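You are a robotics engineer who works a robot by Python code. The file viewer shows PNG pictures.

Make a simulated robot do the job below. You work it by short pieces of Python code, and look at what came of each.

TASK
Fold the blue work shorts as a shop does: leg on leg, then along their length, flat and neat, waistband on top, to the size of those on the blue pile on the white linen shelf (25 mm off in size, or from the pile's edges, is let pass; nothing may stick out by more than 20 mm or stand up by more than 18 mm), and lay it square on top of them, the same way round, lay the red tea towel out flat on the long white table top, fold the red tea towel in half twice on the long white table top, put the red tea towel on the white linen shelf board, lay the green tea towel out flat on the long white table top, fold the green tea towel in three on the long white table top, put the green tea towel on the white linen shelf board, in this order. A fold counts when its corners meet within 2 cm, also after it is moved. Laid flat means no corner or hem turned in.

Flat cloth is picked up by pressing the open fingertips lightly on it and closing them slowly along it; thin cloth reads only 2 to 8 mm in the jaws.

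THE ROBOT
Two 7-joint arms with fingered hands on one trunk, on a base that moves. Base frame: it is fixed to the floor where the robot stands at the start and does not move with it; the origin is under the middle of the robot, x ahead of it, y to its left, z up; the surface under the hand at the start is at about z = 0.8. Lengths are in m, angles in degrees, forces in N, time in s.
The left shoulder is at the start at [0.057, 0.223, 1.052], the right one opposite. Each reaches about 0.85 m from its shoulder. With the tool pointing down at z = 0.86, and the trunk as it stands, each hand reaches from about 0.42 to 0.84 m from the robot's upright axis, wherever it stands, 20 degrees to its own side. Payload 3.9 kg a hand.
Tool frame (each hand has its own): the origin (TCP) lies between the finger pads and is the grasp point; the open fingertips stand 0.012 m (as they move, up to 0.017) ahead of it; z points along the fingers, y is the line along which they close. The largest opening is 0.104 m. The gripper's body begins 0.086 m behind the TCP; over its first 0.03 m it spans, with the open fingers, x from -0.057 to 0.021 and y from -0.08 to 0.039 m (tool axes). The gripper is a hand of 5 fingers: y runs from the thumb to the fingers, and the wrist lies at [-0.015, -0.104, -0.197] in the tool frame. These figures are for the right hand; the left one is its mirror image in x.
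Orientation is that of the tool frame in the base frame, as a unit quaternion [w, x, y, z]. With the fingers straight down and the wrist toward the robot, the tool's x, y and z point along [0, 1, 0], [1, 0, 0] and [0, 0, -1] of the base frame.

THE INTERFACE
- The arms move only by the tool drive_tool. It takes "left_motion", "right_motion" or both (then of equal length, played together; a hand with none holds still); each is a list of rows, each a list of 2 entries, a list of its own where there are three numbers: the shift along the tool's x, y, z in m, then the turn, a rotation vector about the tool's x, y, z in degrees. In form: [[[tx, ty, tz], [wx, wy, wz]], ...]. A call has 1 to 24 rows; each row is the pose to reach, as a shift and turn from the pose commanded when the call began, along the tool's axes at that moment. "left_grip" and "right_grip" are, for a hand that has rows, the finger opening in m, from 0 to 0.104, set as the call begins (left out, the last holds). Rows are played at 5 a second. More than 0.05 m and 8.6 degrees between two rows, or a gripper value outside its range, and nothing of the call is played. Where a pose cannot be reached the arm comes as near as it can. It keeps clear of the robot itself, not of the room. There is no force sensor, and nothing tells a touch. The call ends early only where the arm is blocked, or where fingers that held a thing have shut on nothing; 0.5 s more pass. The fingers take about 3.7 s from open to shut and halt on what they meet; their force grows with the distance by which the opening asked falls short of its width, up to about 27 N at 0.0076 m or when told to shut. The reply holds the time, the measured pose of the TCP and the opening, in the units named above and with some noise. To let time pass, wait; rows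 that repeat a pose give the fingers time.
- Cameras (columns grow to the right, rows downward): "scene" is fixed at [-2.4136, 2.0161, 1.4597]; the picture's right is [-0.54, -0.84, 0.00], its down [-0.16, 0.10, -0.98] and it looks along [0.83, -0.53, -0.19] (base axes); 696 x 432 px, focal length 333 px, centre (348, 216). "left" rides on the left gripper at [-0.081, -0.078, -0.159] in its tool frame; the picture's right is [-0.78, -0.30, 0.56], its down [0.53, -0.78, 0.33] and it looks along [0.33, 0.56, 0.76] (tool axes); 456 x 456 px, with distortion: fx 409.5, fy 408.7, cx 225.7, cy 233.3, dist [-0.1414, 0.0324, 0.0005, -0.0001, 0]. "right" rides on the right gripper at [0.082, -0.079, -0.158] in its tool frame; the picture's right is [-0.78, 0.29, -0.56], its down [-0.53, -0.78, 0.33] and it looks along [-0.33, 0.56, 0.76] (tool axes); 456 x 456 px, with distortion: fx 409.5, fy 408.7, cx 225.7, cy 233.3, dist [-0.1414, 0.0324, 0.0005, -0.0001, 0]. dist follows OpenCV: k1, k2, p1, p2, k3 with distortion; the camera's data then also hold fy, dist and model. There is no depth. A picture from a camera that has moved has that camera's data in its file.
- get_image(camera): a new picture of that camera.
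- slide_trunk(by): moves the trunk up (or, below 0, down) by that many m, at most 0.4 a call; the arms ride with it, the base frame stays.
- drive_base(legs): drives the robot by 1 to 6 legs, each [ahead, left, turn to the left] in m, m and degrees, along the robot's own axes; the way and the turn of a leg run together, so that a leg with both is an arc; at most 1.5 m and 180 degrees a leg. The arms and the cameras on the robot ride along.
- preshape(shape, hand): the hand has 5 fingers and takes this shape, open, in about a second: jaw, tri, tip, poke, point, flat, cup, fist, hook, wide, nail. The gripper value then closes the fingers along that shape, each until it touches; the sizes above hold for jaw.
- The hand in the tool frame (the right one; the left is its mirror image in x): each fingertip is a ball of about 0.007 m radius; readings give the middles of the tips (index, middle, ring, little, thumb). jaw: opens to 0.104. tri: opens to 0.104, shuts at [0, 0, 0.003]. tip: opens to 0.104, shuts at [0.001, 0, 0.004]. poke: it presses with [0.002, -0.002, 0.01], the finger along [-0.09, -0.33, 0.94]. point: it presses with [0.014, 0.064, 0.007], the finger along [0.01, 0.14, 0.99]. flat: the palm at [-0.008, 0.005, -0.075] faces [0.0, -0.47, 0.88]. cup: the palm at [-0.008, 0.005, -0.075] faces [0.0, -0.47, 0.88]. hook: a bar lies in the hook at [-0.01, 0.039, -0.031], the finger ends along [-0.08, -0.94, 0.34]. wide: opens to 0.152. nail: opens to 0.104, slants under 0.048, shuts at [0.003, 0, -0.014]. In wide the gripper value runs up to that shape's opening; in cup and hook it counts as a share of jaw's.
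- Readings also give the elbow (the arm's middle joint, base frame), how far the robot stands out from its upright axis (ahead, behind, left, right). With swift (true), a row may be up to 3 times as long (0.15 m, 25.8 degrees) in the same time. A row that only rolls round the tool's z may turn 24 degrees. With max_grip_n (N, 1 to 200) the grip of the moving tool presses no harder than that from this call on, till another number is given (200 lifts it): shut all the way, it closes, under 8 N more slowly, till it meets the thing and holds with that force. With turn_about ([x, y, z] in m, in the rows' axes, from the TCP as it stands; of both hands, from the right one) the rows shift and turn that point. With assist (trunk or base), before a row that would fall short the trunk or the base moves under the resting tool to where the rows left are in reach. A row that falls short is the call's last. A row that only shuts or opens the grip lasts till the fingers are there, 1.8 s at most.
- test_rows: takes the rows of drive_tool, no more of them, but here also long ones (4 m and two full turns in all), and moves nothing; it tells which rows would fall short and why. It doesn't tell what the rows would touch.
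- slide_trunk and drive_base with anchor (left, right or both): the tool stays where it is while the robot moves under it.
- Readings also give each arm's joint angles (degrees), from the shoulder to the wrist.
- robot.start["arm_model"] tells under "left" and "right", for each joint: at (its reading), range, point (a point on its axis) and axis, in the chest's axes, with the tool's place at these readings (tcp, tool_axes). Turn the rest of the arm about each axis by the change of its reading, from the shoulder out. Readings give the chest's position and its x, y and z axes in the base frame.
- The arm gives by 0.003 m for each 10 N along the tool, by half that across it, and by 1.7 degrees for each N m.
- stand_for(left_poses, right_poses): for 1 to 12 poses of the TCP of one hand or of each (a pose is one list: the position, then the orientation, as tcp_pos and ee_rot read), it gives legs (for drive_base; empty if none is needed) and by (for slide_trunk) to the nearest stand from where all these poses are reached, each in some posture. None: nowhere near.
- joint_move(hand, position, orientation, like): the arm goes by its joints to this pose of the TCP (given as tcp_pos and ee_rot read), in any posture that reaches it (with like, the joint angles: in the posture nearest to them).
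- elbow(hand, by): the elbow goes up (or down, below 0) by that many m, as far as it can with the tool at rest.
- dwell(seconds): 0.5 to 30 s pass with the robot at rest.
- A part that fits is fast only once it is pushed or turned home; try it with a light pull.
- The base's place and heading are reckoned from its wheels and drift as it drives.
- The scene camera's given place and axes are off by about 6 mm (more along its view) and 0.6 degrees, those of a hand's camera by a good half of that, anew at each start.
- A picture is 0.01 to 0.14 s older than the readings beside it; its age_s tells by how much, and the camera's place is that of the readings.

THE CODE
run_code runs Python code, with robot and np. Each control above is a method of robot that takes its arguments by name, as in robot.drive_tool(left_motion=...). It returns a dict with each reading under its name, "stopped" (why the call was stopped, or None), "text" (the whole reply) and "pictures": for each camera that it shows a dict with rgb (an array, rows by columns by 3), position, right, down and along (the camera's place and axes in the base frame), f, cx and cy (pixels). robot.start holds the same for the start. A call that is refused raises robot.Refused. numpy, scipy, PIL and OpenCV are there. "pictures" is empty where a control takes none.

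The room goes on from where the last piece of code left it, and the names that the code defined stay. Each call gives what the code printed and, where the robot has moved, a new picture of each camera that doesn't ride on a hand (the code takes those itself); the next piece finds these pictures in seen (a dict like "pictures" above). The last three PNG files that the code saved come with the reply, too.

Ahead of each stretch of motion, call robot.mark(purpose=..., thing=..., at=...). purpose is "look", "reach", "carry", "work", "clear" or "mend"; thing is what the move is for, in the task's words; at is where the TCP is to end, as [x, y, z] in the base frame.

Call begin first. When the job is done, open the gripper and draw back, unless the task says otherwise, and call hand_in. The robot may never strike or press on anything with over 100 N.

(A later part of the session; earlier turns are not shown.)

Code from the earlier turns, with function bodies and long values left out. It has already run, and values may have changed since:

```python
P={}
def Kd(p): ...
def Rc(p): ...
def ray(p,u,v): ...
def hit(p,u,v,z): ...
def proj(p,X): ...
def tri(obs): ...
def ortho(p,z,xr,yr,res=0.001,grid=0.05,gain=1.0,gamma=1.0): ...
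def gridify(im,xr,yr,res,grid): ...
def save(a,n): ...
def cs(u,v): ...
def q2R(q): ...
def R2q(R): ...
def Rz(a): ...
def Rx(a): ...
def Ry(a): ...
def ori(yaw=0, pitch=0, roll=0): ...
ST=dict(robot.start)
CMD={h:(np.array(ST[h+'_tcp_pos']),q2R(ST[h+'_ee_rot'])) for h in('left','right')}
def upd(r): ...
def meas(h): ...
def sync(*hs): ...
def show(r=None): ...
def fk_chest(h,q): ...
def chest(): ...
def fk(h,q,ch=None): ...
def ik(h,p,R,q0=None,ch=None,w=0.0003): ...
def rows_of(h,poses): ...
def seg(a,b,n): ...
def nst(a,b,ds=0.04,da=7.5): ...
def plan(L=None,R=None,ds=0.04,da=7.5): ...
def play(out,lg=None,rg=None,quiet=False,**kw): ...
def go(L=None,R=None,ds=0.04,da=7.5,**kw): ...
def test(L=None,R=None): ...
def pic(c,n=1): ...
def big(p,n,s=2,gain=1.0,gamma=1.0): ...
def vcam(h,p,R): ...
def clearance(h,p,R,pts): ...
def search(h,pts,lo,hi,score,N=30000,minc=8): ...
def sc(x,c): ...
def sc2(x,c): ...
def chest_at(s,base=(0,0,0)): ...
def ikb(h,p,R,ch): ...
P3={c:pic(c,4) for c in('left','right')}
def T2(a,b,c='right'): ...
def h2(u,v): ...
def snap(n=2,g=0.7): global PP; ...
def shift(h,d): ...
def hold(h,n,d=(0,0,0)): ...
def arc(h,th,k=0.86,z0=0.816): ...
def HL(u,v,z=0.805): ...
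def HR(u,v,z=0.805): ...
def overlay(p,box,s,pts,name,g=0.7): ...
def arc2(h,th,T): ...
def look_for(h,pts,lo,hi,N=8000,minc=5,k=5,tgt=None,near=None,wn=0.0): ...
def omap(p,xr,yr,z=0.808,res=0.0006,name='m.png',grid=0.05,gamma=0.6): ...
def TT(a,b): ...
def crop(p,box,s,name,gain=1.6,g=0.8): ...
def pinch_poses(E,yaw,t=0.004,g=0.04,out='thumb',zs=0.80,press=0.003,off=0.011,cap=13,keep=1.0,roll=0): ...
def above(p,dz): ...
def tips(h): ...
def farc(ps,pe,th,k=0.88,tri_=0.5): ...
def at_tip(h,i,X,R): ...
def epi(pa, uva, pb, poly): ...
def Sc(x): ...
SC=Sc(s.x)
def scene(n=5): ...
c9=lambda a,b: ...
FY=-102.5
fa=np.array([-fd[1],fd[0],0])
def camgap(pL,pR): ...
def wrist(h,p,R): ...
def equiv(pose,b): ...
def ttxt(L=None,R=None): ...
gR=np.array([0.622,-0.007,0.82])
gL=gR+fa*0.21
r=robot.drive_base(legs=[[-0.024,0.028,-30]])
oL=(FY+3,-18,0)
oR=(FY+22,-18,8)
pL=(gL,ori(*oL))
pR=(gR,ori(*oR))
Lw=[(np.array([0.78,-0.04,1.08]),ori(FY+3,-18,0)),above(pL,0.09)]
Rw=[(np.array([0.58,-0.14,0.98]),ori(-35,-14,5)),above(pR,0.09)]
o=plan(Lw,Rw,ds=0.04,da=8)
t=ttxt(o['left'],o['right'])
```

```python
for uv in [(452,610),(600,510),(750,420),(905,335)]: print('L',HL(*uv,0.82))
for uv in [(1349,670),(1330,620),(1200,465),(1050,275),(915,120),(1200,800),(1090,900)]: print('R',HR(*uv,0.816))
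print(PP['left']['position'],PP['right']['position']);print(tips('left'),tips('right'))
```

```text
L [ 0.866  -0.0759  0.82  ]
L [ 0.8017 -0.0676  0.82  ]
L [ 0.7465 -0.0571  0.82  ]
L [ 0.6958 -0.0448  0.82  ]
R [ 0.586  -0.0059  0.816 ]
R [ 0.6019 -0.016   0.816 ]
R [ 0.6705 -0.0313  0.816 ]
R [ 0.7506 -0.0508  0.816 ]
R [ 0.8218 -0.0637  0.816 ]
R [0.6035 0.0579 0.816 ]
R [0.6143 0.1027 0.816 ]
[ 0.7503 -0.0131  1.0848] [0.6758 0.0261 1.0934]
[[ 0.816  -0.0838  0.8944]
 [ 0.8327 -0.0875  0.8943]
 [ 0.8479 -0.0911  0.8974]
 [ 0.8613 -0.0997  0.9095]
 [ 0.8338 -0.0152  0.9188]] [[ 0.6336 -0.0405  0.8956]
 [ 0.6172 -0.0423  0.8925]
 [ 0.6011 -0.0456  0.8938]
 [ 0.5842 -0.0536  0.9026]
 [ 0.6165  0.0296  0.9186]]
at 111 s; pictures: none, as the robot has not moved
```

```python
def scoop(h,E,yaw,roll,g0,ph0,ph1,off=0.015,zc=0.8085,keep=0.75,gend=0.008):
    hd=np.array([np.cos(np.radians(yaw)),np.sin(np.radians(yaw)),0]);sx=1 if h=='right' else -1
    def tp(gg): return np.array([[0.006*sx,gg/2+0.007,0.004],[-0.011*sx,gg/2+0.007,0.0043],[-0.0275*sx,gg/2+0.008,0.0],[0,-gg/2-0.008,0.003]])
    R=ori(yaw,ph0,roll);T=tp(g0)@R.T
    p=np.r_[E[:2],0]+hd*off-(T[0]+T[1])/2;p[2]=zc-T[:3,2].min();th0=p+T[3]
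    start=(p,R);rows=[];n=int(np.ceil((g0-gend)/0.0056))
    for i in range(1,n+1):
        t=i/n;gg=g0+(gend-g0)*t;R=ori(yaw,ph0+(ph1-ph0)*t,roll);T=tp(gg)@R.T
        p=th0+hd*(1-keep)*(g0-gg)/2-T[3];p[2]=zc-T[:3,2].min();rows.append((p,R))
    return start,rows
sL,rL=scoop('left',np.array([0.826,-0.070]),FY+3,0,0.06,-14,-24,zc=0.8078)
sR,rR=scoop('right',np.array([0.624,-0.021]),FY+22,8,0.06,-14,-24,zc=0.8078,off=0.017)
print(sL[0],rL[-1][0],sR[0],rR[-1][0])
o=plan([above(sL,0.02),sL],[above(sR,0.02),sR],ds=[0.03,0.008])
t=ttxt(o['left']+rL,o['right']+rR);print(t)
if t.startswith('every'):
    play(o);print(tips('left'),tips('right'));snap(2)
```

```text
[ 0.82681823 -0.04996329  0.82092338] [ 0.82993998 -0.03130844  0.81620235] [ 0.6229305  -0.00310858  0.82236821] [0.61980795 0.01555101 0.81756267]
every row is in reach
t 112.2 stop None base [0.1604, 0.0529, -30.3] chest [0.15, 0.0613, 1.1735] trunk [-0.288, 0.104]
  left [ 0.8272 -0.0494  0.8209] err [ 0.0004  0.0006 -0.    ] 0.3 gap 0.0587 q [77.5, 22.7, -81.9, 32.8, 101.7, -68.9, -65.4]
  right [ 0.6228 -0.0036  0.8223] err [-0.0001 -0.0005 -0.0001] 0.2 gap 0.0605 q [74.5, -18.5, -95.4, 64.8, 53.5, -95.3, 139.1]
[[ 0.8157 -0.0826  0.8081]
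 [ 0.8324 -0.0863  0.8081]
 [ 0.8477 -0.0897  0.8113]
 [ 0.8611 -0.0974  0.8239]
 [ 0.8338 -0.0124  0.8273]] [[ 0.6347 -0.0373  0.8107]
 [ 0.6184 -0.0394  0.8076]
 [ 0.6022 -0.0426  0.809 ]
 [ 0.5853 -0.0501  0.8182]
 [ 0.6172  0.0341  0.8287]]
at 112 s; pictures: scene, h.png
```

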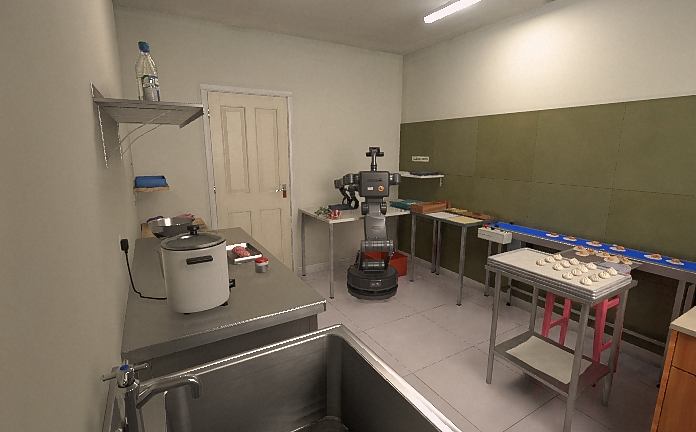

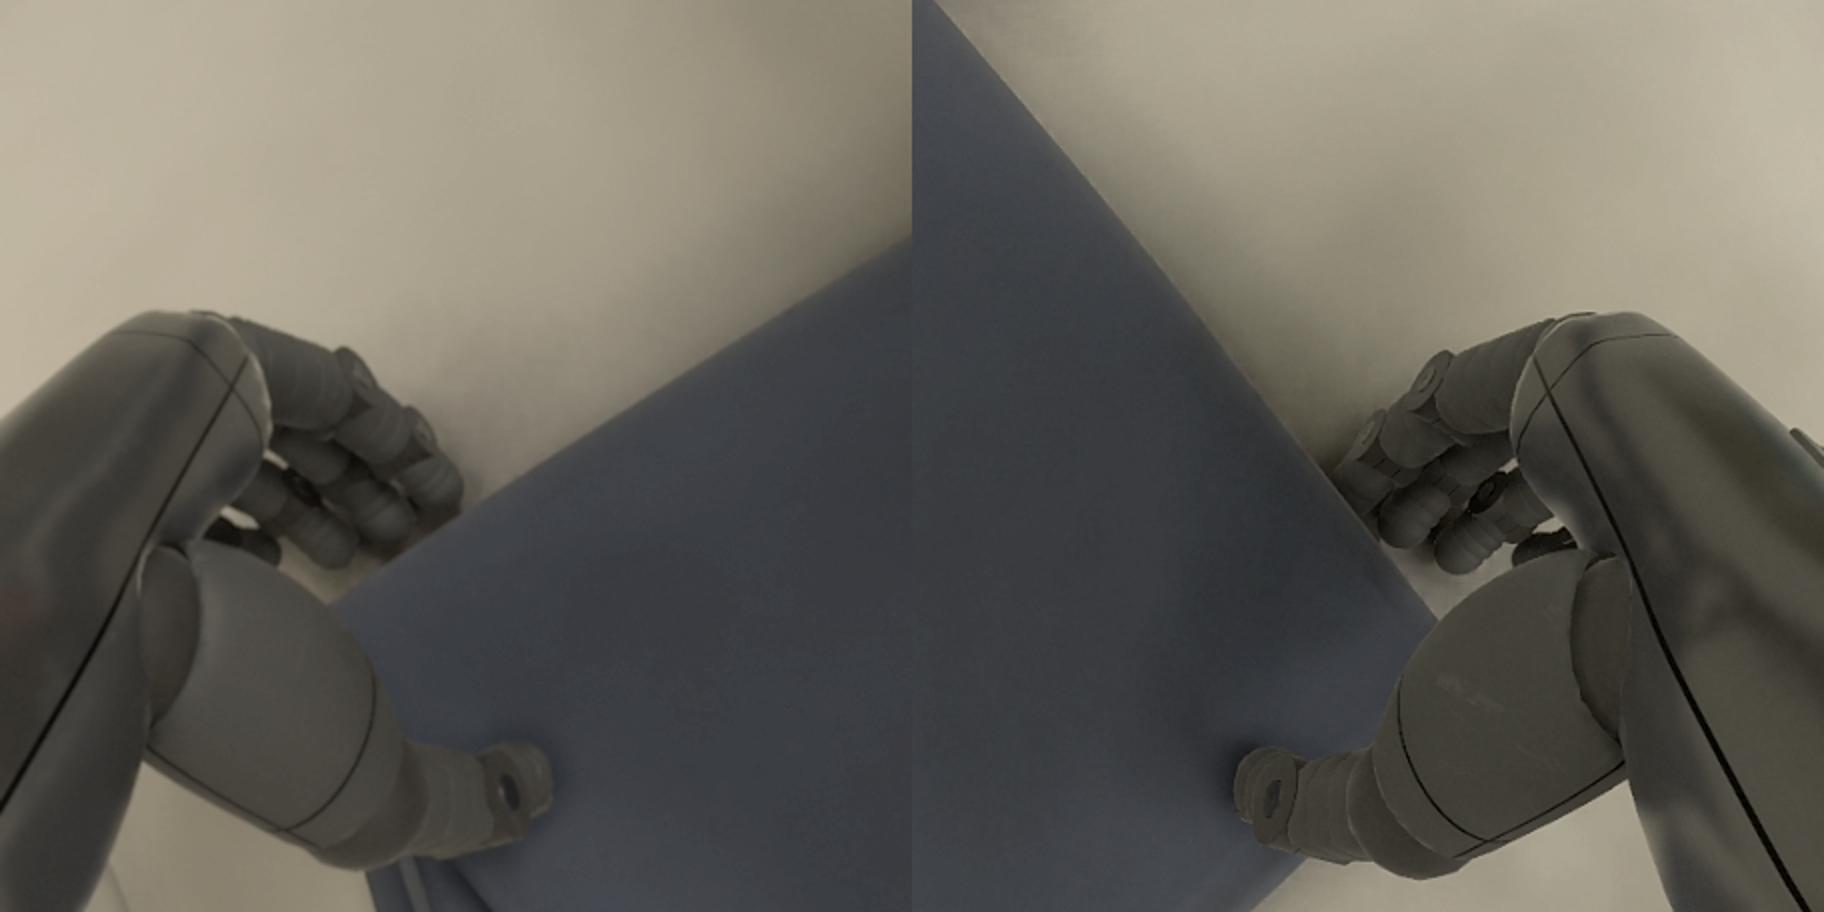

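```python
def scoop_rows(h,start,yaw,roll,g0,t_=0.012,zc=0.8072,keep=0.7,gend=0.008,cap=25):
    hd=np.array([np.cos(np.radians(yaw)),np.sin(np.radians(yaw)),0]);sx=1 if h=='right' else -1
    def tp(gg): return np.array([[0.006*sx,gg/2+0.007,0.004],[-0.011*sx,gg/2+0.007,0.0043],[-0.0275*sx,gg/2+0.008,0.0],[0,-gg/2-0.008,0.003]])
    th0=start[0]+(tp(g0)@start[1].T)[3];rows=[];n=int(np.ceil((g0-gend)/0.0056))
    for i in range(1,n+1):
        gg=g0+(gend-g0)*i/n;ph=-min(cap,np.degrees(np.arcsin(min(.9,t_/(gg+0.015)))))
        R=ori(yaw,ph,roll);T=tp(gg)@R.T
        p=th0+hd*(1-keep)*(g0-gg)/2-T[3];p[2]=zc-T[:3,2].min();rows.append((p,R))
    return rows
rL=scoop_rows('left',sL,FY+3,0,0.06);rR=scoop_rows('right',sR,FY+22,8,0.06,t_=0.010)
t=ttxt(rL,rR);print(t)
if t.startswith('every'):
    play({'left':rL,'right':rR},lg=0.0,rg=0.0,max_grip_n=18);print(tips('left'),tips('right'));snap(2)
```

```text
every row is in reach
t 114.8 stop None base [0.1604, 0.0529, -30.3] chest [0.1499, 0.0608, 1.1727] trunk [-0.288, 0.104]
  left [ 0.8298 -0.0319  0.8163] err [0.0001 0.0007 0.0006] 0.2 gap 0.0 q [79.4, 18.2, -86.5, 27.8, 95.3, -72.9, -62.3]
  right [0.6203 0.014  0.8176] err [ 0.0003 -0.0003  0.0005] 0.1 gap 0.0 q [70.8, -15.2, -89.2, 66.5, 54.9, -91.1, 136.8]
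[[ 0.8225 -0.035   0.809 ]
 [ 0.8398 -0.0363  0.8093]
 [ 0.8552 -0.0419  0.8135]
 [ 0.8716 -0.0464  0.8256]
 [ 0.8322 -0.0133  0.8202]] [[6.274e-01 1.210e-02 8.119e-01]
 [6.088e-01 1.210e-02 8.102e-01]
 [5.926e-01 1.140e-02 8.139e-01]
 [5.776e-01 2.000e-04 8.205e-01]
 [6.193e-01 3.240e-02 8.205e-01]]
at 115 s; pictures: scene, h.png
```

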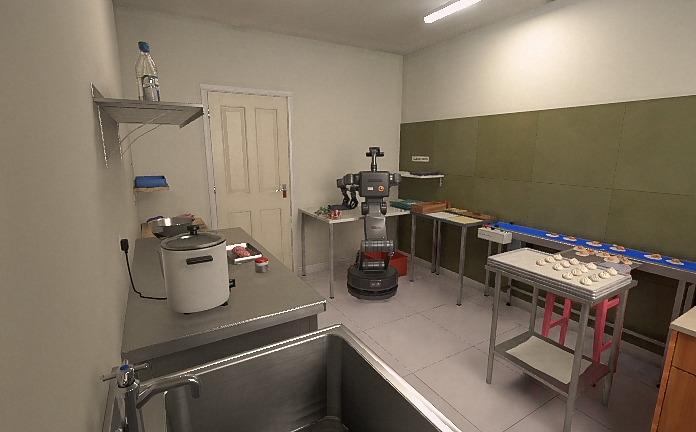

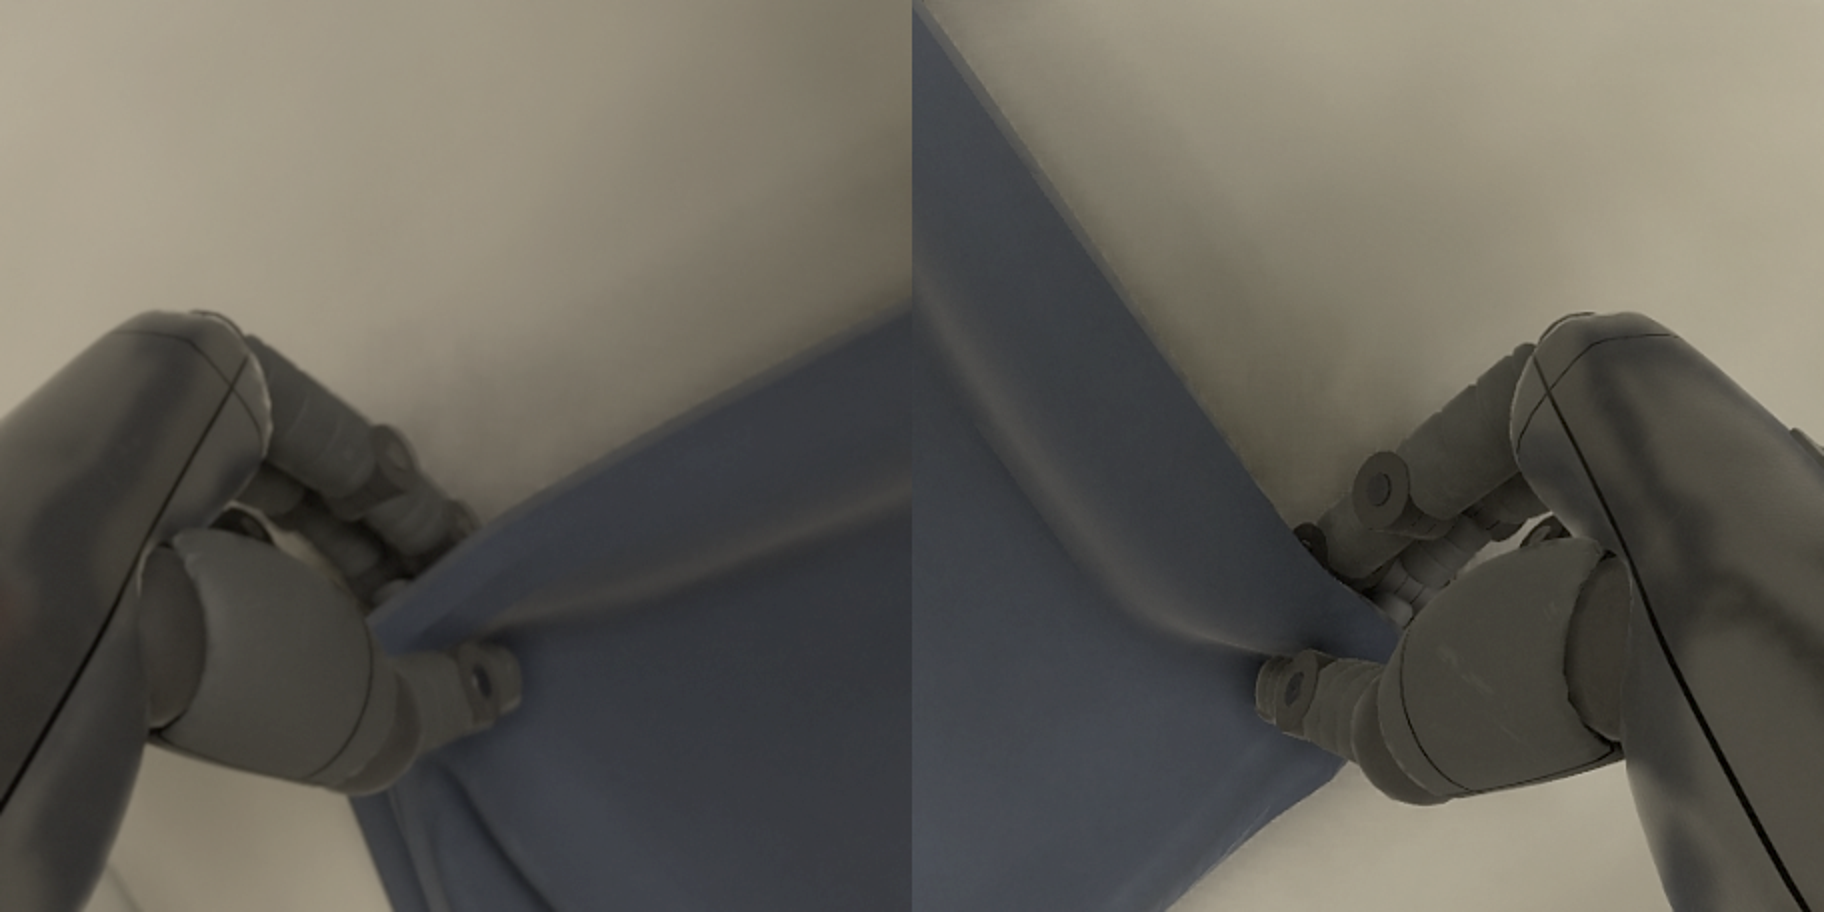

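```python
robot.mark(purpose='carry',thing='folded blue work shorts to the blue pile',at=[0.258,-0.868,1.22])
sync()
cL,cR=CMD['left'][0].copy(),CMD['right'][0].copy()
SP=np.linalg.norm((cL-cR)[:2]);print(SP)
def pair(c,head,pit,sp=None,vl=3,vr=22,rl=0,rr=8):
    a=np.array([-np.sin(np.radians(head)),np.cos(np.radians(head)),0])*(sp or SP)/2;c=np.array(c,float)
    return (c+a,ori(head+vl,pit,rl)),(c-a,ori(head+vr,pit,rr))
c0=(cL+cR)/2
P_=[pair(c0+[0,0.0,0.03],FY,-20),pair(c0+[-0.005,0.0,0.12],FY,-12),pair(c0+[-0.02,-0.02,0.26],FY+6,-4,vl=0,vr=18)]
o=plan([p[0] for p in P_],[p[1] for p in P_],ds=[0.012,0.02,0.025]);t=ttxt(o['left'],o['right']);print(t)
if t.startswith('every'):
    play(o);print(tips('left'),tips('right'));snap(2);crop(scene(),(315,160,405,230),12,'s.png',1.2,0.7)
```

```text
0.21446925187541455
every row is in reach
t 118.7 stop None base [0.1603, 0.0529, -30.3] chest [0.1504, 0.0616, 1.1738] trunk [-0.288, 0.104]
  left [ 0.812  -0.0399  1.0763] err [ 0.0004  0.0012 -0.0007] 0.2 gap 0.0 q [97.7, 35.6, -76.7, 52.9, 107.9, -83.5, -47.6]
  right [ 0.5993 -0.0167  1.0755] err [ 0.0008  0.0001 -0.0015] 0.1 gap 0.0 q [114.2, -17.5, -92.5, 75.1, 85.3, -107.3, 139.2]
[[ 0.8048 -0.0456  1.0719]
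 [ 0.8213 -0.0462  1.0718]
 [ 0.8397 -0.0456  1.0754]
 [ 0.8541 -0.0483  1.0879]
 [ 0.8124 -0.0275  1.0726]] [[ 6.0460e-01 -1.8900e-02  1.0716e+00]
 [ 5.9140e-01 -2.0800e-02  1.0706e+00]
 [ 5.7320e-01 -2.2500e-02  1.0697e+00]
 [ 5.5610e-01 -2.8600e-02  1.0819e+00]
 [ 5.9820e-01 -9.0000e-04  1.0732e+00]]
at 121 s; pictures: scene, h.png, s.png
```

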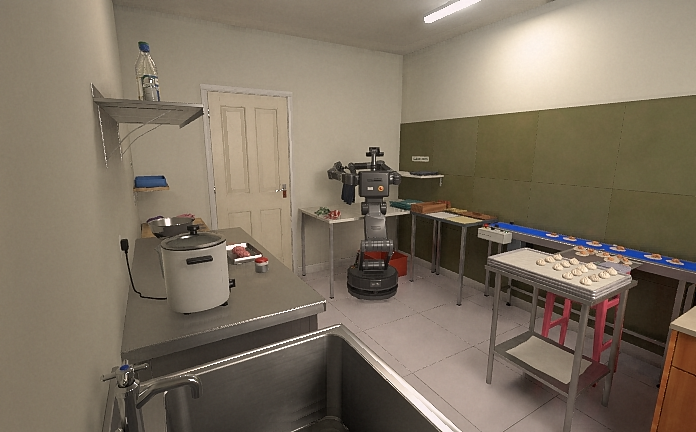

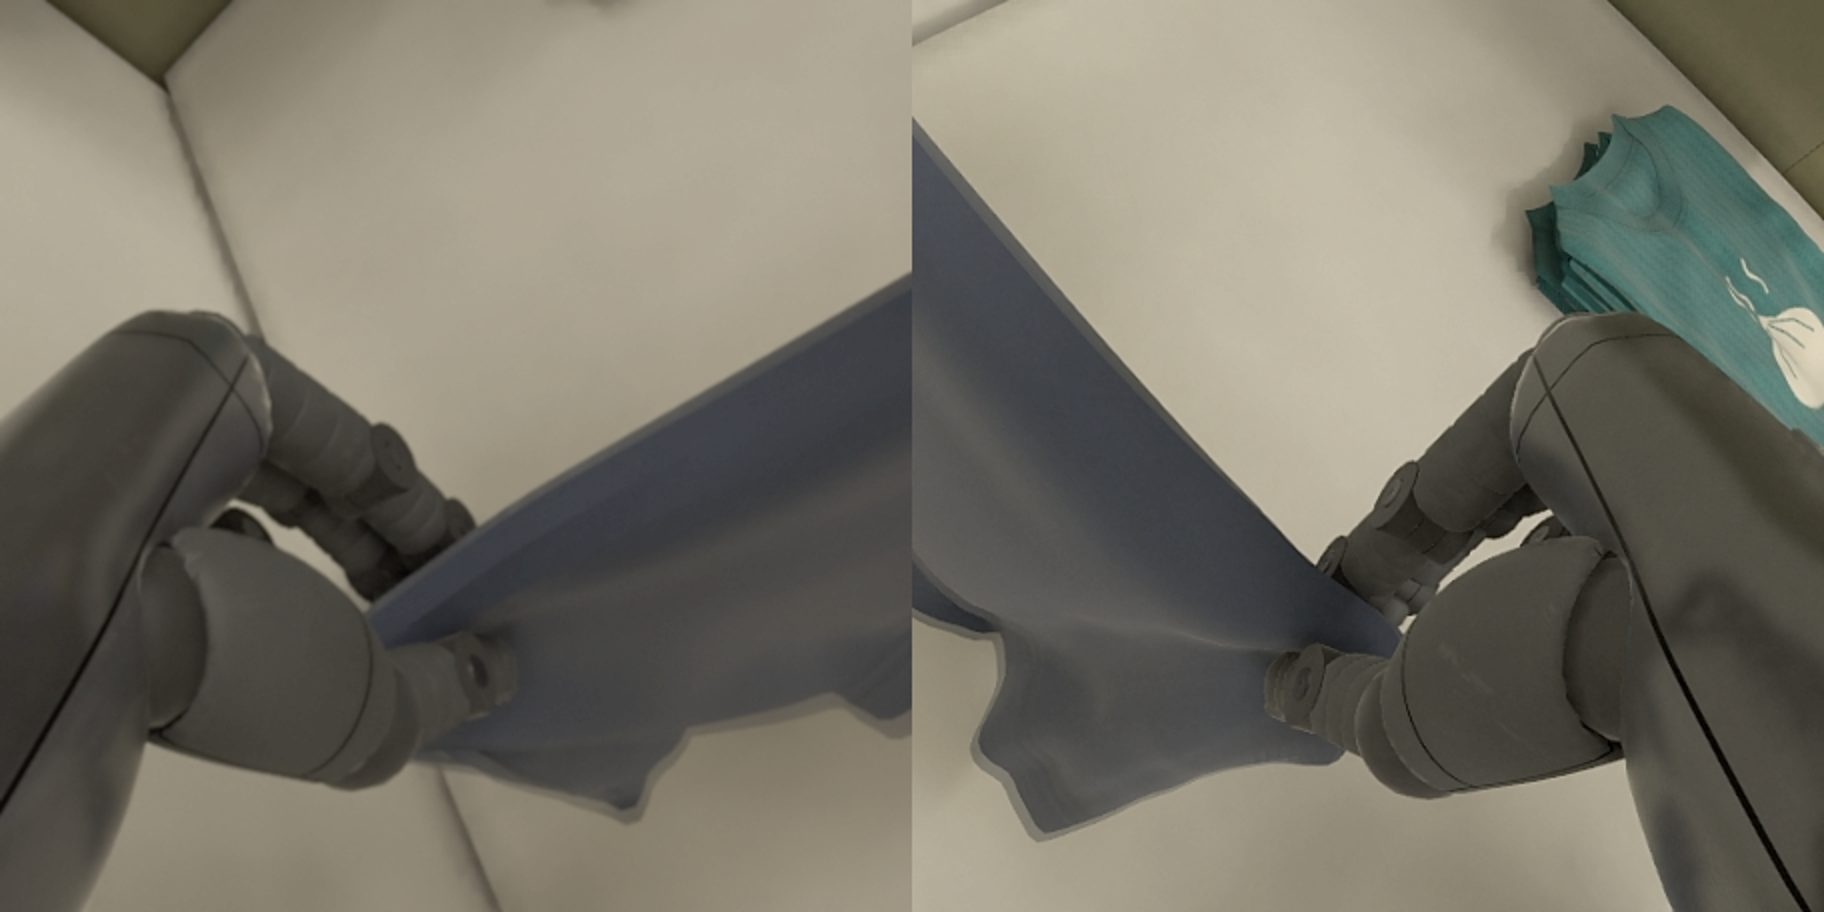

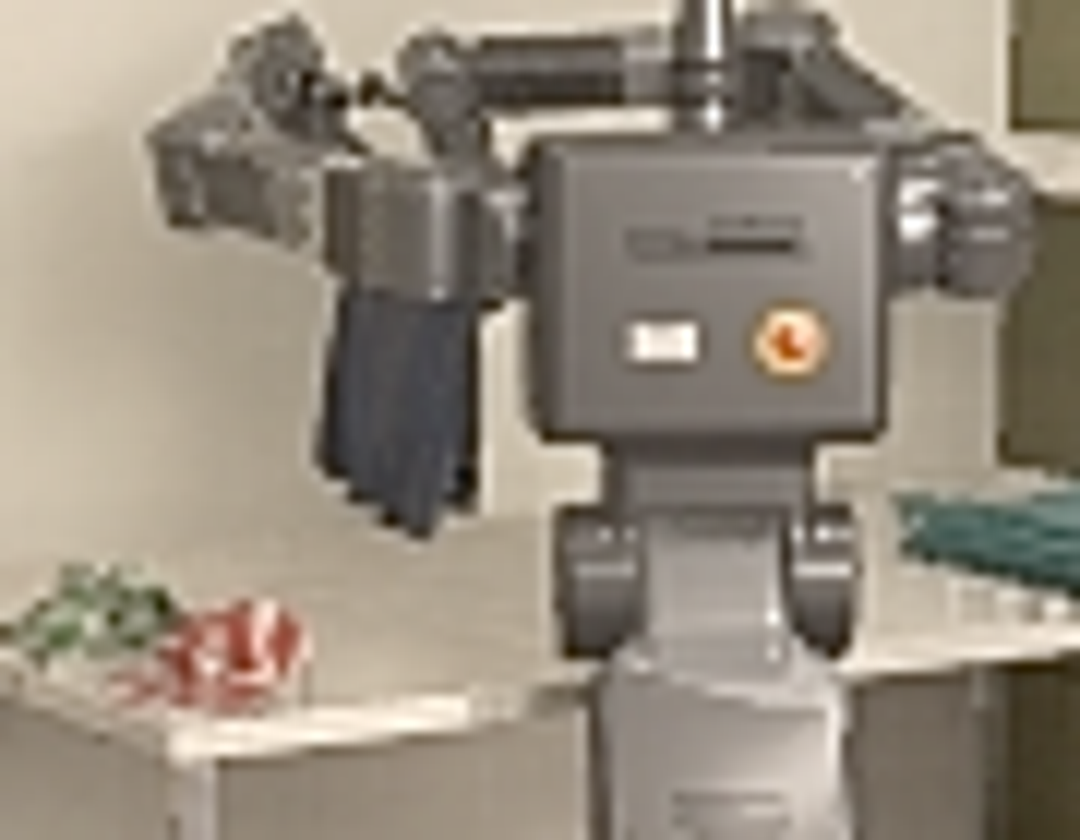

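```python
r=robot.slide_trunk(by=0.095);upd(r);sync();show()
B=(0.125,-0.19,-80)
HP=-91.2
def lay(y,z,pit,x=0.365,**k):
    return pair((x+(y+0.868)*np.tan(np.radians(1.2)),y,z),HP,pit,**{**dict(vl=0,vr=16,rl=0,rr=6),**k})
path=[lay(-0.60,1.43,12),lay(-0.62,1.385,10),lay(-0.665,1.365,8),lay(-0.76,1.30,8),lay(-0.84,1.245,12),lay(-0.868,1.222,15)]
mid=pair((0.62,-0.05,1.3),-62,6,vl=0,vr=16,rr=6)
for Bt in [B,(0.125,-0.19,-83)]:
    L=[mid[0]]+[equiv(p[0],Bt) for p in path];R=[mid[1]]+[equiv(p[1],Bt) for p in path]
    print(Bt,L[1][0].round(3),R[1][0].round(3),ttxt(L,R))
```

```text
t 123.3 stop None base [0.1604, 0.0529, -30.3] chest [0.1414, 0.067, 1.2686] trunk [-0.383, 0.009]
  left [ 0.8124 -0.0402  1.1702] err [0. 0. 0.] 0.0 gap 0.0 q [82.5, 25.9, -38.0, 47.9, 76.3, -98.4, -49.7]
  right [ 0.5991 -0.0174  1.1704] err [0. 0. 0.] 0.0 gap 0.0 q [102.9, -17.7, -83.9, 73.3, 72.4, -115.4, 135.5]
(0.125, -0.19, -80) [0.703 0.055 1.43 ] [ 0.561 -0.105  1.43 ] every row is in reach
(0.125, -0.19, -83) [0.702 0.084 1.43 ] [ 0.569 -0.084  1.43 ] every row is in reach
at 124 s; pictures: scene
```

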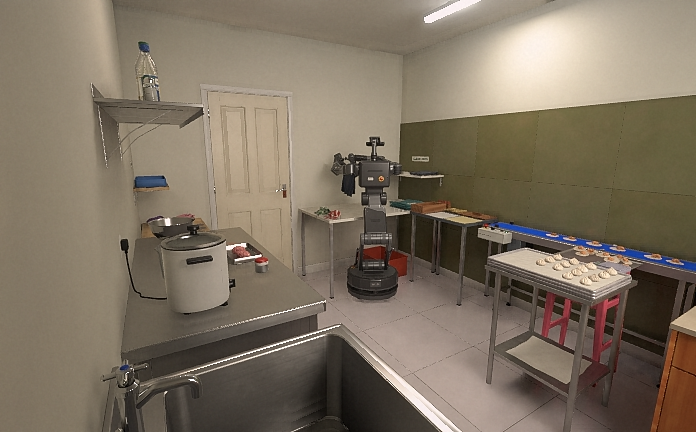

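```python
B=(0.125,-0.19,-82)
def leg_to(b):
    b0=ST['robot x, y, heading'];th=b[2]-b0[2];d=np.array([b[0]-b0[0],b[1]-b0[1],0])
    k=1 if abs(th)<1e-3 else np.radians(th)/(2*np.sin(np.radians(th)/2))
    v=Rz(-(b0[2]+th/2))@d*k;return [float(v[0]),float(v[1]),float(th)]
tgt=[equiv(p,B) for p in path[0]];cT=(tgt[0][0]+tgt[1][0])/2;hT=HP+(ST['robot x, y, heading'][2]-B[2])
cN=(CMD['left'][0]+CMD['right'][0])/2;hN=FY+6
N=13;P_=[]
for i in range(1,N+1):
    s=i/N;s=s*s*(3-2*s)*0.5+0.5*s
    P_.append(pair(cN+(cT-cN)*s,hN+(hT-hN)*s,-4+16*s,vl=0,vr=18-2*s,rr=8-2*s))
o=plan([p[0] for p in P_],[p[1] for p in P_],ds=0.045,da=8);t=ttxt(o['left'],o['right']);print(t,leg_to(B))
if t.startswith('every'):
    play(o)
    r=robot.drive_base(legs=[leg_to(B)]);upd(r);sync();show();print(ST['left_elbow'],ST['right_elbow'])
    snap(3);crop(scene(),(350,130,470,310),7,'s.png',1.2,0.7)
```

```text
every row is in reach [0.18833419783574848, -0.17042305719186251, -51.7]
t 127.1 stop None base [0.1603, 0.0529, -30.3] chest [0.1391, 0.0673, 1.2686] trunk [-0.383, 0.009]
  left [0.7019 0.0734 1.431 ] err [-0.0007 -0.0009  0.001 ] 0.1 gap 0.0 q [109.0, 50.1, -47.7, 92.8, 77.5, -104.7, 28.0]
  right [ 0.5658 -0.0904  1.4306] err [-0.0004  0.0008  0.0006] 0.4 gap 0.0 q [132.8, 9.2, -79.2, 84.1, 85.9, -89.7, 73.0]
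t 133.4 stop stopped in leg 1: the robot was blocked; the commanded pose is now the measured one base [0.1711, -0.0079, -42.6] chest [0.1556, 0.0106, 1.2686] trunk [-0.383, 0.008]
  left [ 0.7061 -0.1065  1.4296] err [0. 0. 0.] 0.0 gap 0.0 q [108.9, 50.1, -47.7, 93.1, 77.2, -104.8, 28.5]
  right [ 0.5378 -0.2366  1.4287] err [0. 0. 0.] 0.0 gap 0.0 q [132.6, 9.2, -79.2, 84.4, 85.8, -89.7, 73.3]
[0.648, 0.187, 1.353] [0.183, -0.365, 1.493]
at 138 s; pictures: scene, h.png, s.png
```

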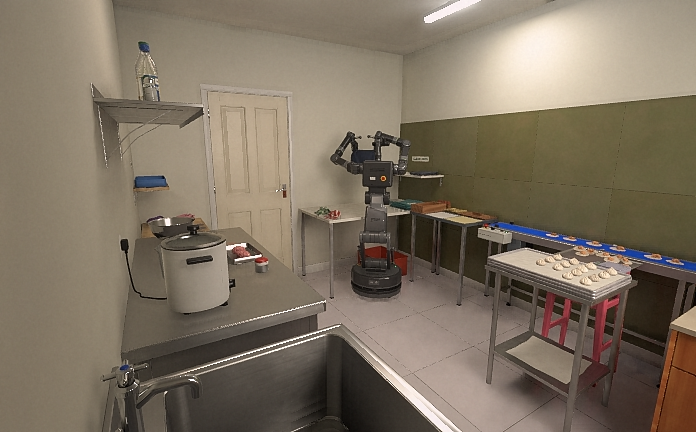

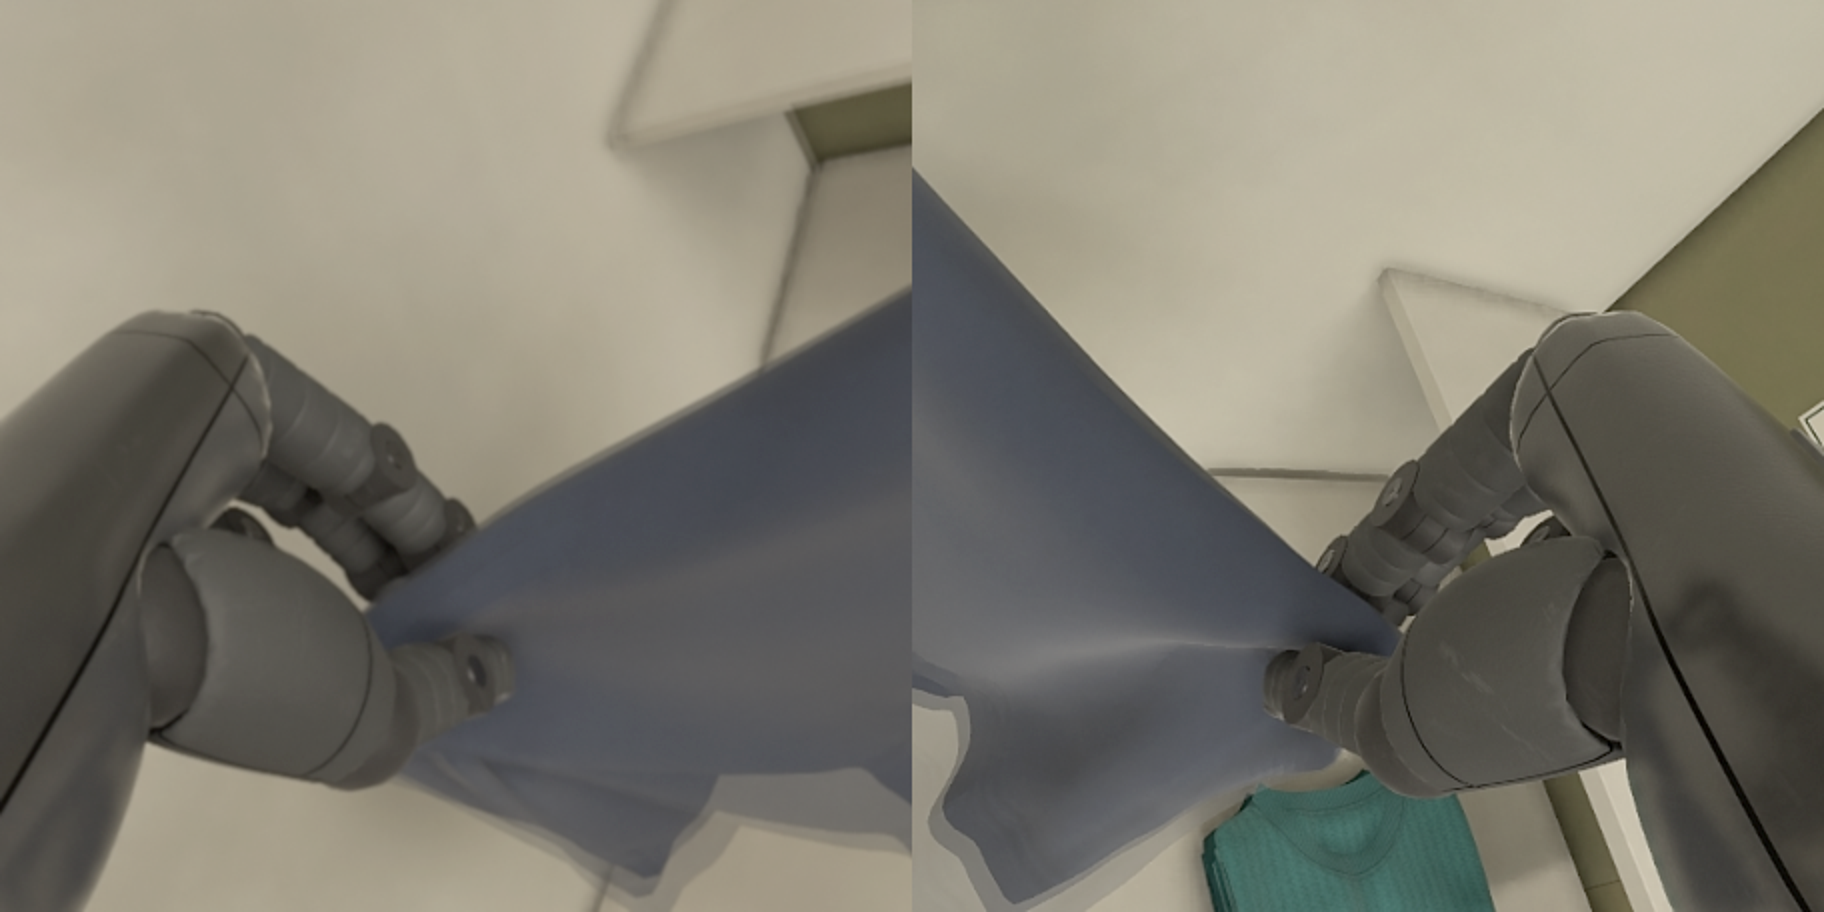

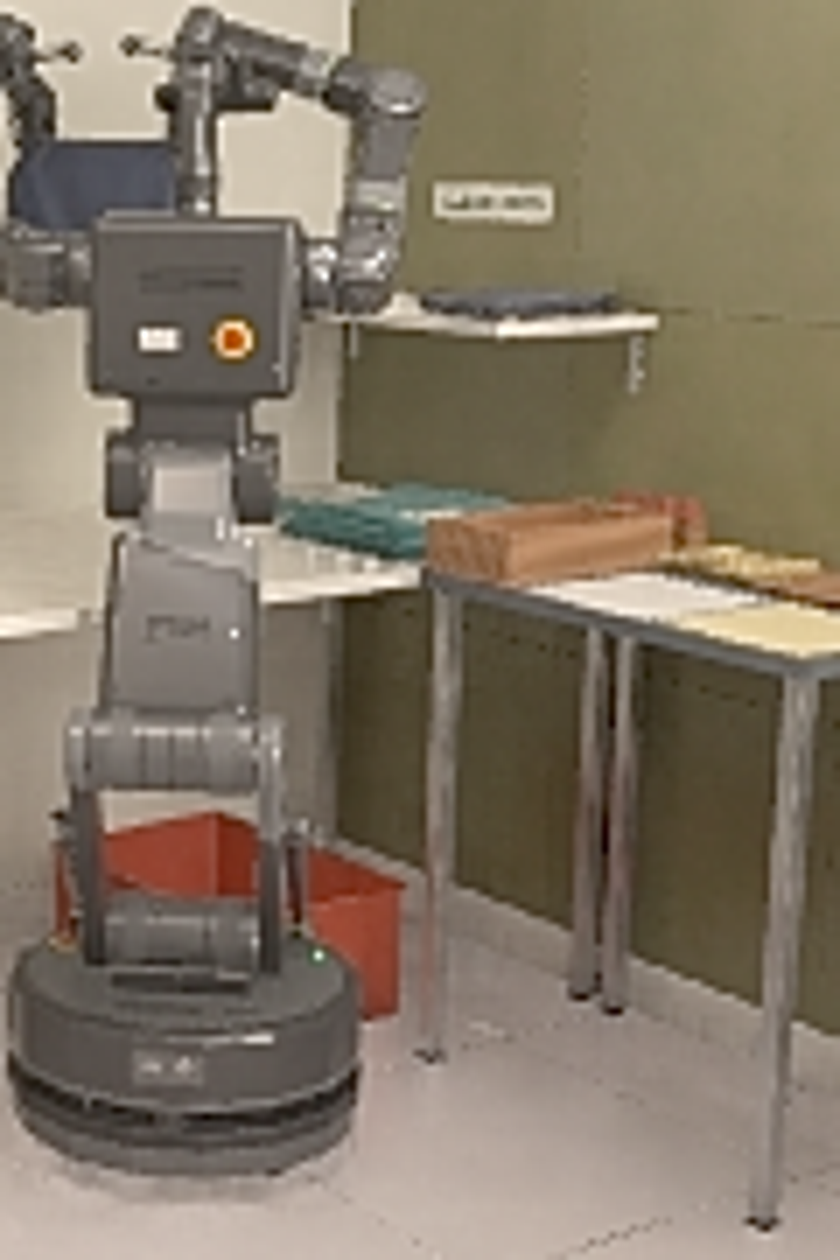

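```python
print('shelf far corner',TT((615,137),(1385,271)))
S0=dict(SC);S0['rgb']=P['scene']['rgb']
pts=[((0.83,-0.23,0),'lime','a'),((0.345,-0.209,0),'lime','b'),((0.33,-0.57,0),'lime','c'),((0.345,-0.209,0.18),'lime','bt'),((0.83,-0.23,0.18),'lime','at'),((0.33,-0.57,0.18),'lime','ct')]
overlay(S0,(345,230,430,300),12,pts,'l.png');overlay(scene(),(345,230,430,300),12,pts,'r.png')
for Bt in [(0.052,-0.21,-78),(0.052,-0.21,-81)]:
    L=[equiv(p[0],Bt) for p in path];R=[equiv(p[1],Bt) for p in path]
    print(Bt,L[0][0].round(3),R[0][0].round(3),ttxt(L,R))
```

```text
shelf far corner (array([ 0.9421, -0.5911,  1.1953]), [0.0027, 0.0027])
(0.052, -0.21, -78) [ 0.745 -0.081  1.43 ] [ 0.568 -0.202  1.43 ] every row is in reach
(0.052, -0.21, -81) [ 0.748 -0.051  1.43 ] [ 0.578 -0.18   1.43 ] every row is in reach
at 139 s; pictures: scene, l.png, r.png
```

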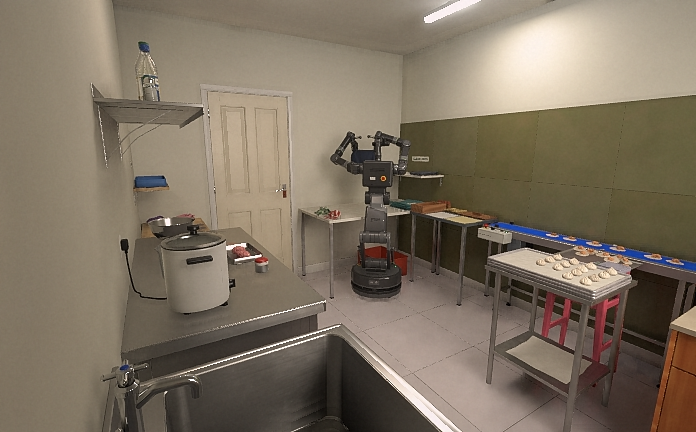

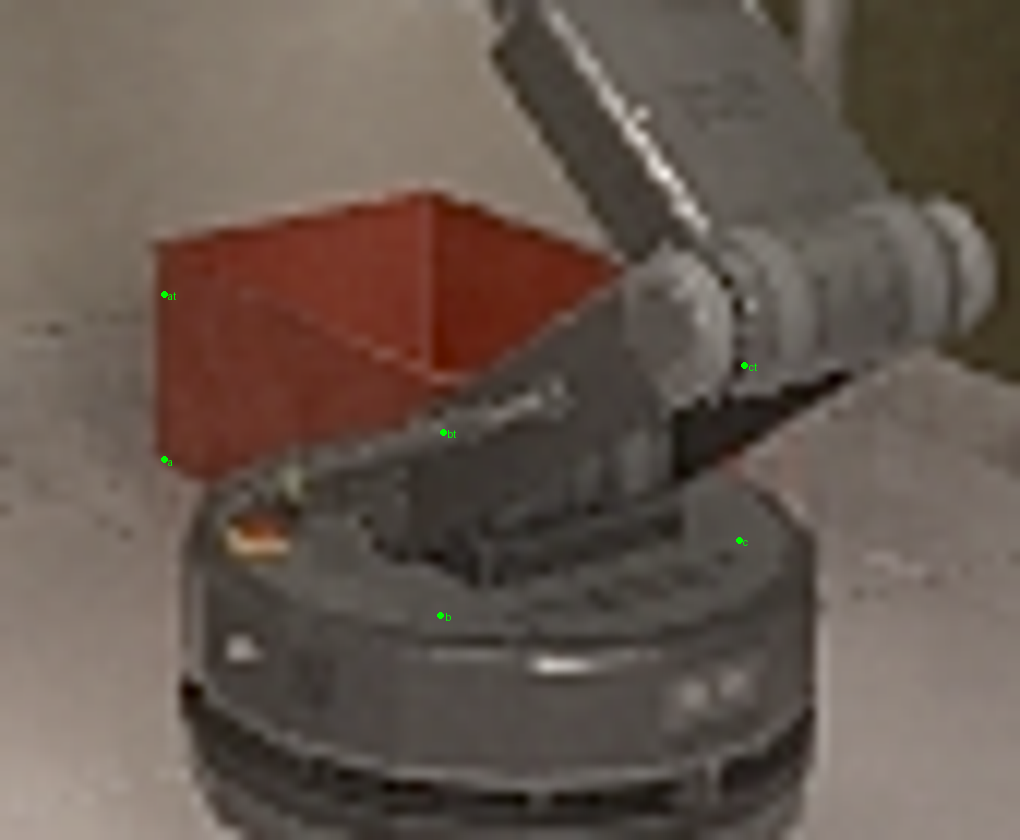

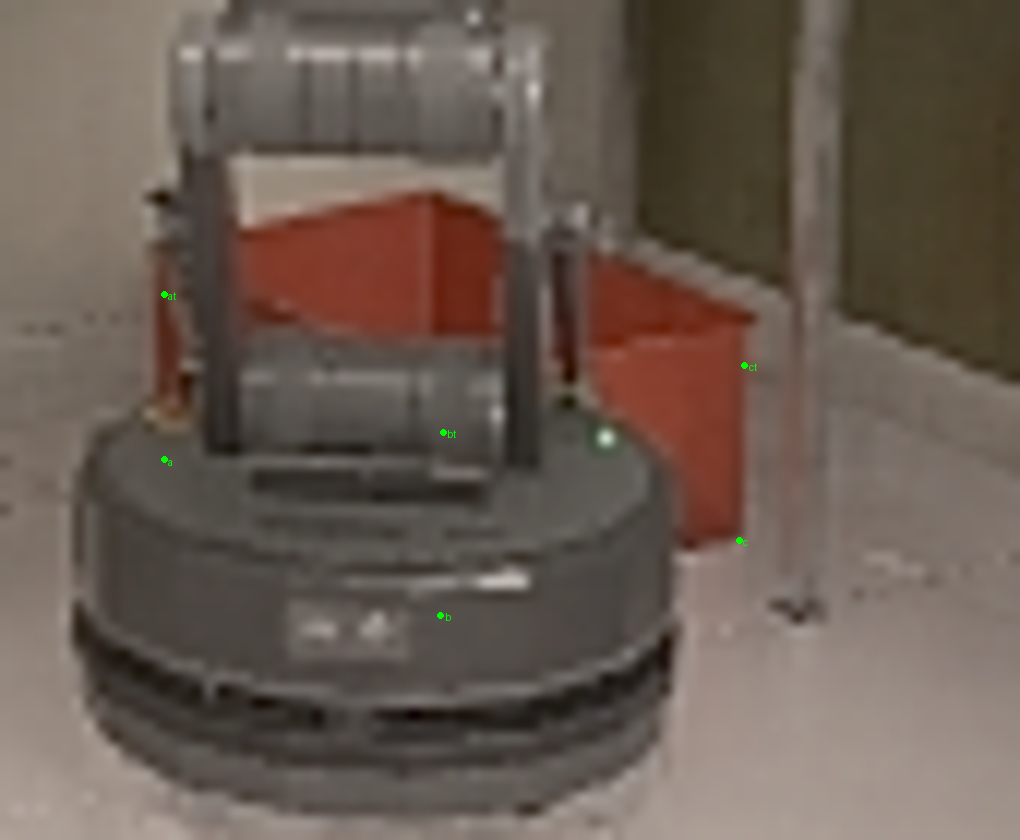

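```python
def legs_via(*bs):
    sav=ST['robot x, y, heading'];out=[]
    for b in bs: out.append(leg_to(b));ST['robot x, y, heading']=list(b)
    ST['robot x, y, heading']=sav;return out
B=(0.05,-0.205,-80)
lg_=legs_via((0.05,-0.05,-62),B);print(lg_)
r=robot.drive_base(legs=lg_);upd(r);sync();show();print(ST['left_elbow'],ST['right_elbow'])
snap(1);
```

```text
[[-0.040940703763361674, -0.1221450986422876, -19.4], [0.14715980349234262, -0.050671183908694475, -18.0]]
t 141.8 stop None base [0.0523, -0.2041, -79.8] chest [0.0518, -0.1795, 1.2686] trunk [-0.383, 0.008]
  left [ 0.4192 -0.605   1.4295] err [0. 0. 0.] 0.0 gap 0.0 q [108.9, 50.1, -47.7, 93.2, 77.3, -104.8, 28.6]
  right [ 0.2068 -0.6072  1.4289] err [0. 0. 0.] 0.0 gap 0.0 q [132.6, 9.3, -79.2, 84.4, 85.8, -89.7, 73.3]
[0.551, -0.337, 1.353] [-0.154, -0.496, 1.493]
at 143 s; pictures: scene, h.png
```

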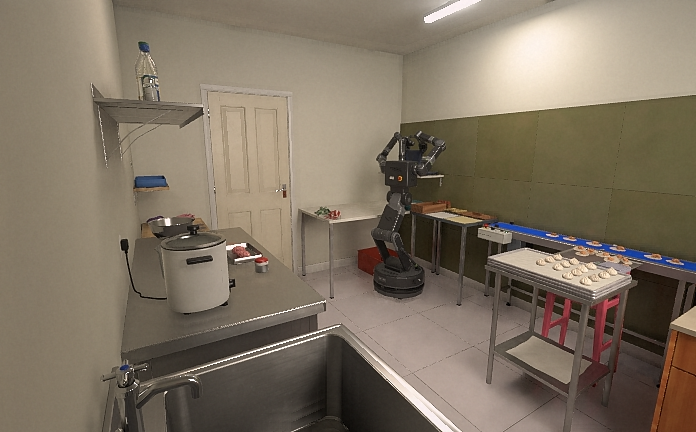

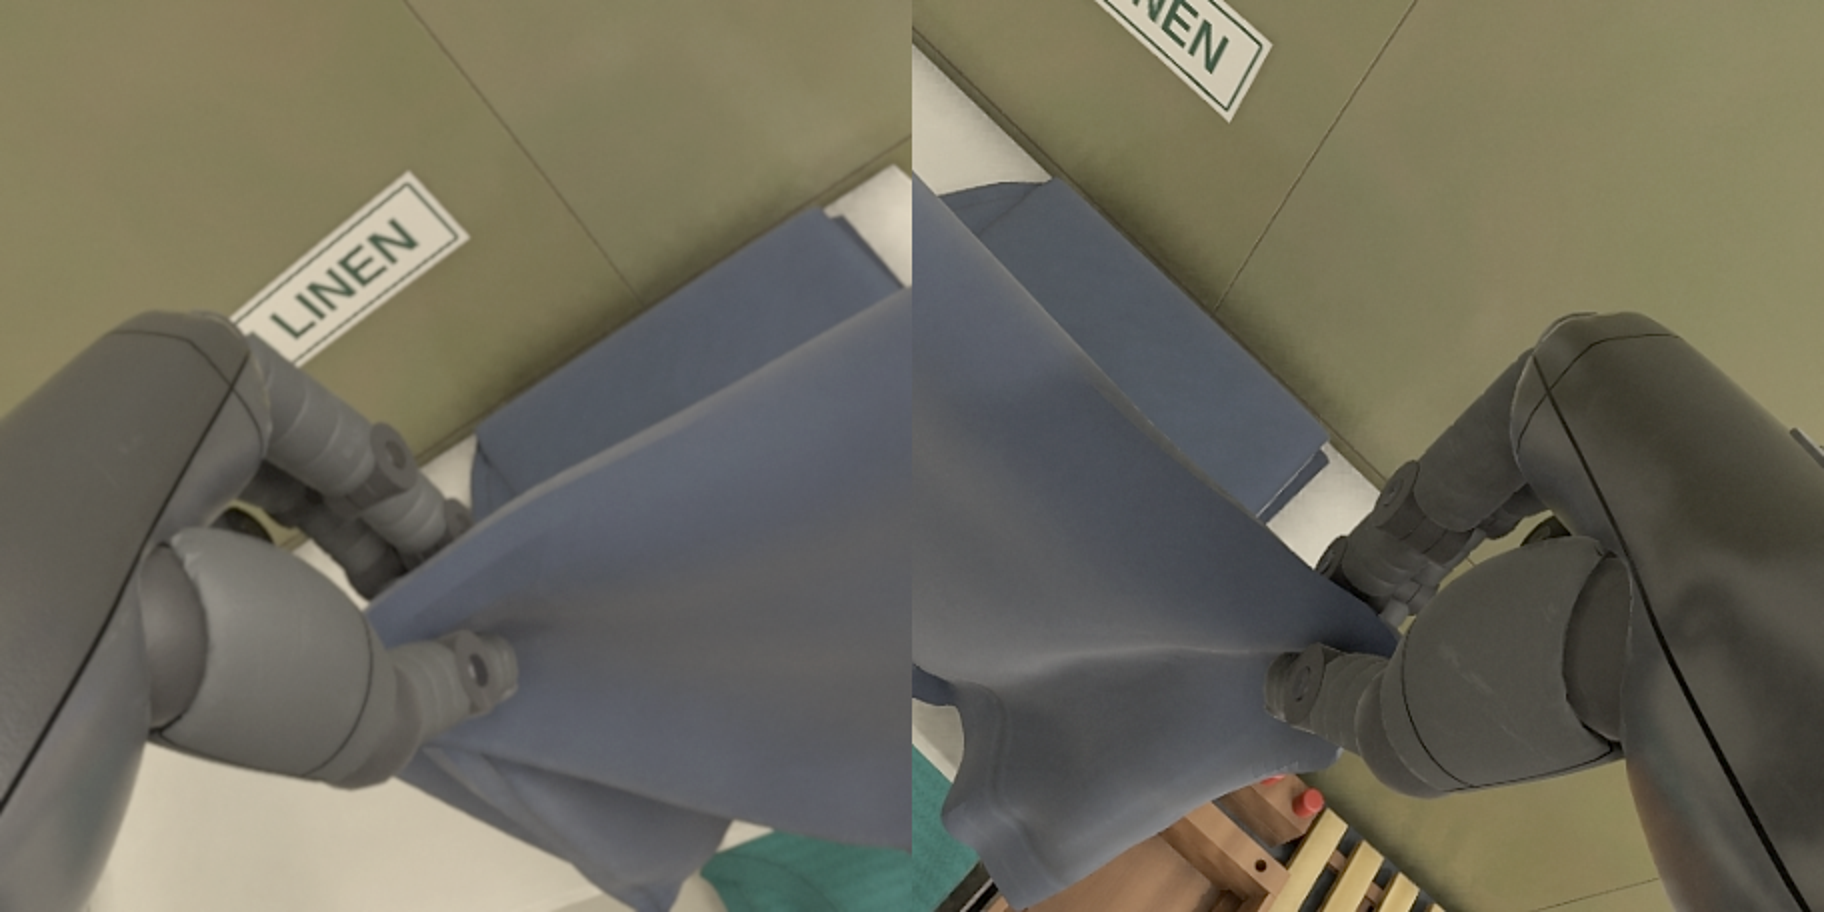

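```python
print('fold centre',HL(819,207,1.19),HR(1329,438,1.19),TT((819,207),(1329,438)))
print('fold outer',HL(475,432,1.193),HR(1058,177,1.193),TT((475,432),(1058,177)))
print('shelf wall corner',HL(894,165,1.161),'was 0.1705 -0.9374')
print('sign',TT((409,171),(1272,43)),TT((469,238),(1230,122)))
print('old',hit(P3['right'],*h2(475,629),1.19),hit(P3['right'],*h2(435,297),1.193))
PS0=PP
```

```text
fold centre [ 0.2379 -0.9263  1.19  ] [ 0.2459 -0.9159  1.19  ] (array([ 0.2454, -0.8908,  1.2167]), [0.0034, 0.0034])
fold outer [ 0.5165 -0.9296  1.193 ] [ 0.5202 -0.9231  1.193 ] (array([ 0.5053, -0.9013,  1.2147]), [0.0022, 0.0022])
shelf wall corner [ 0.1755 -0.9521  1.161 ] was 0.1705 -0.9374
sign (array([ 0.4199, -0.9153,  1.3847]), [0.0024, 0.0024]) (array([ 0.4224, -0.9235,  1.3239]), [0.0027, 0.0027])
old [ 0.23000823 -0.91380996  1.19      ] [ 0.50648305 -0.92328391  1.193     ]
at 143 s; pictures: none, as the robot has not moved
```

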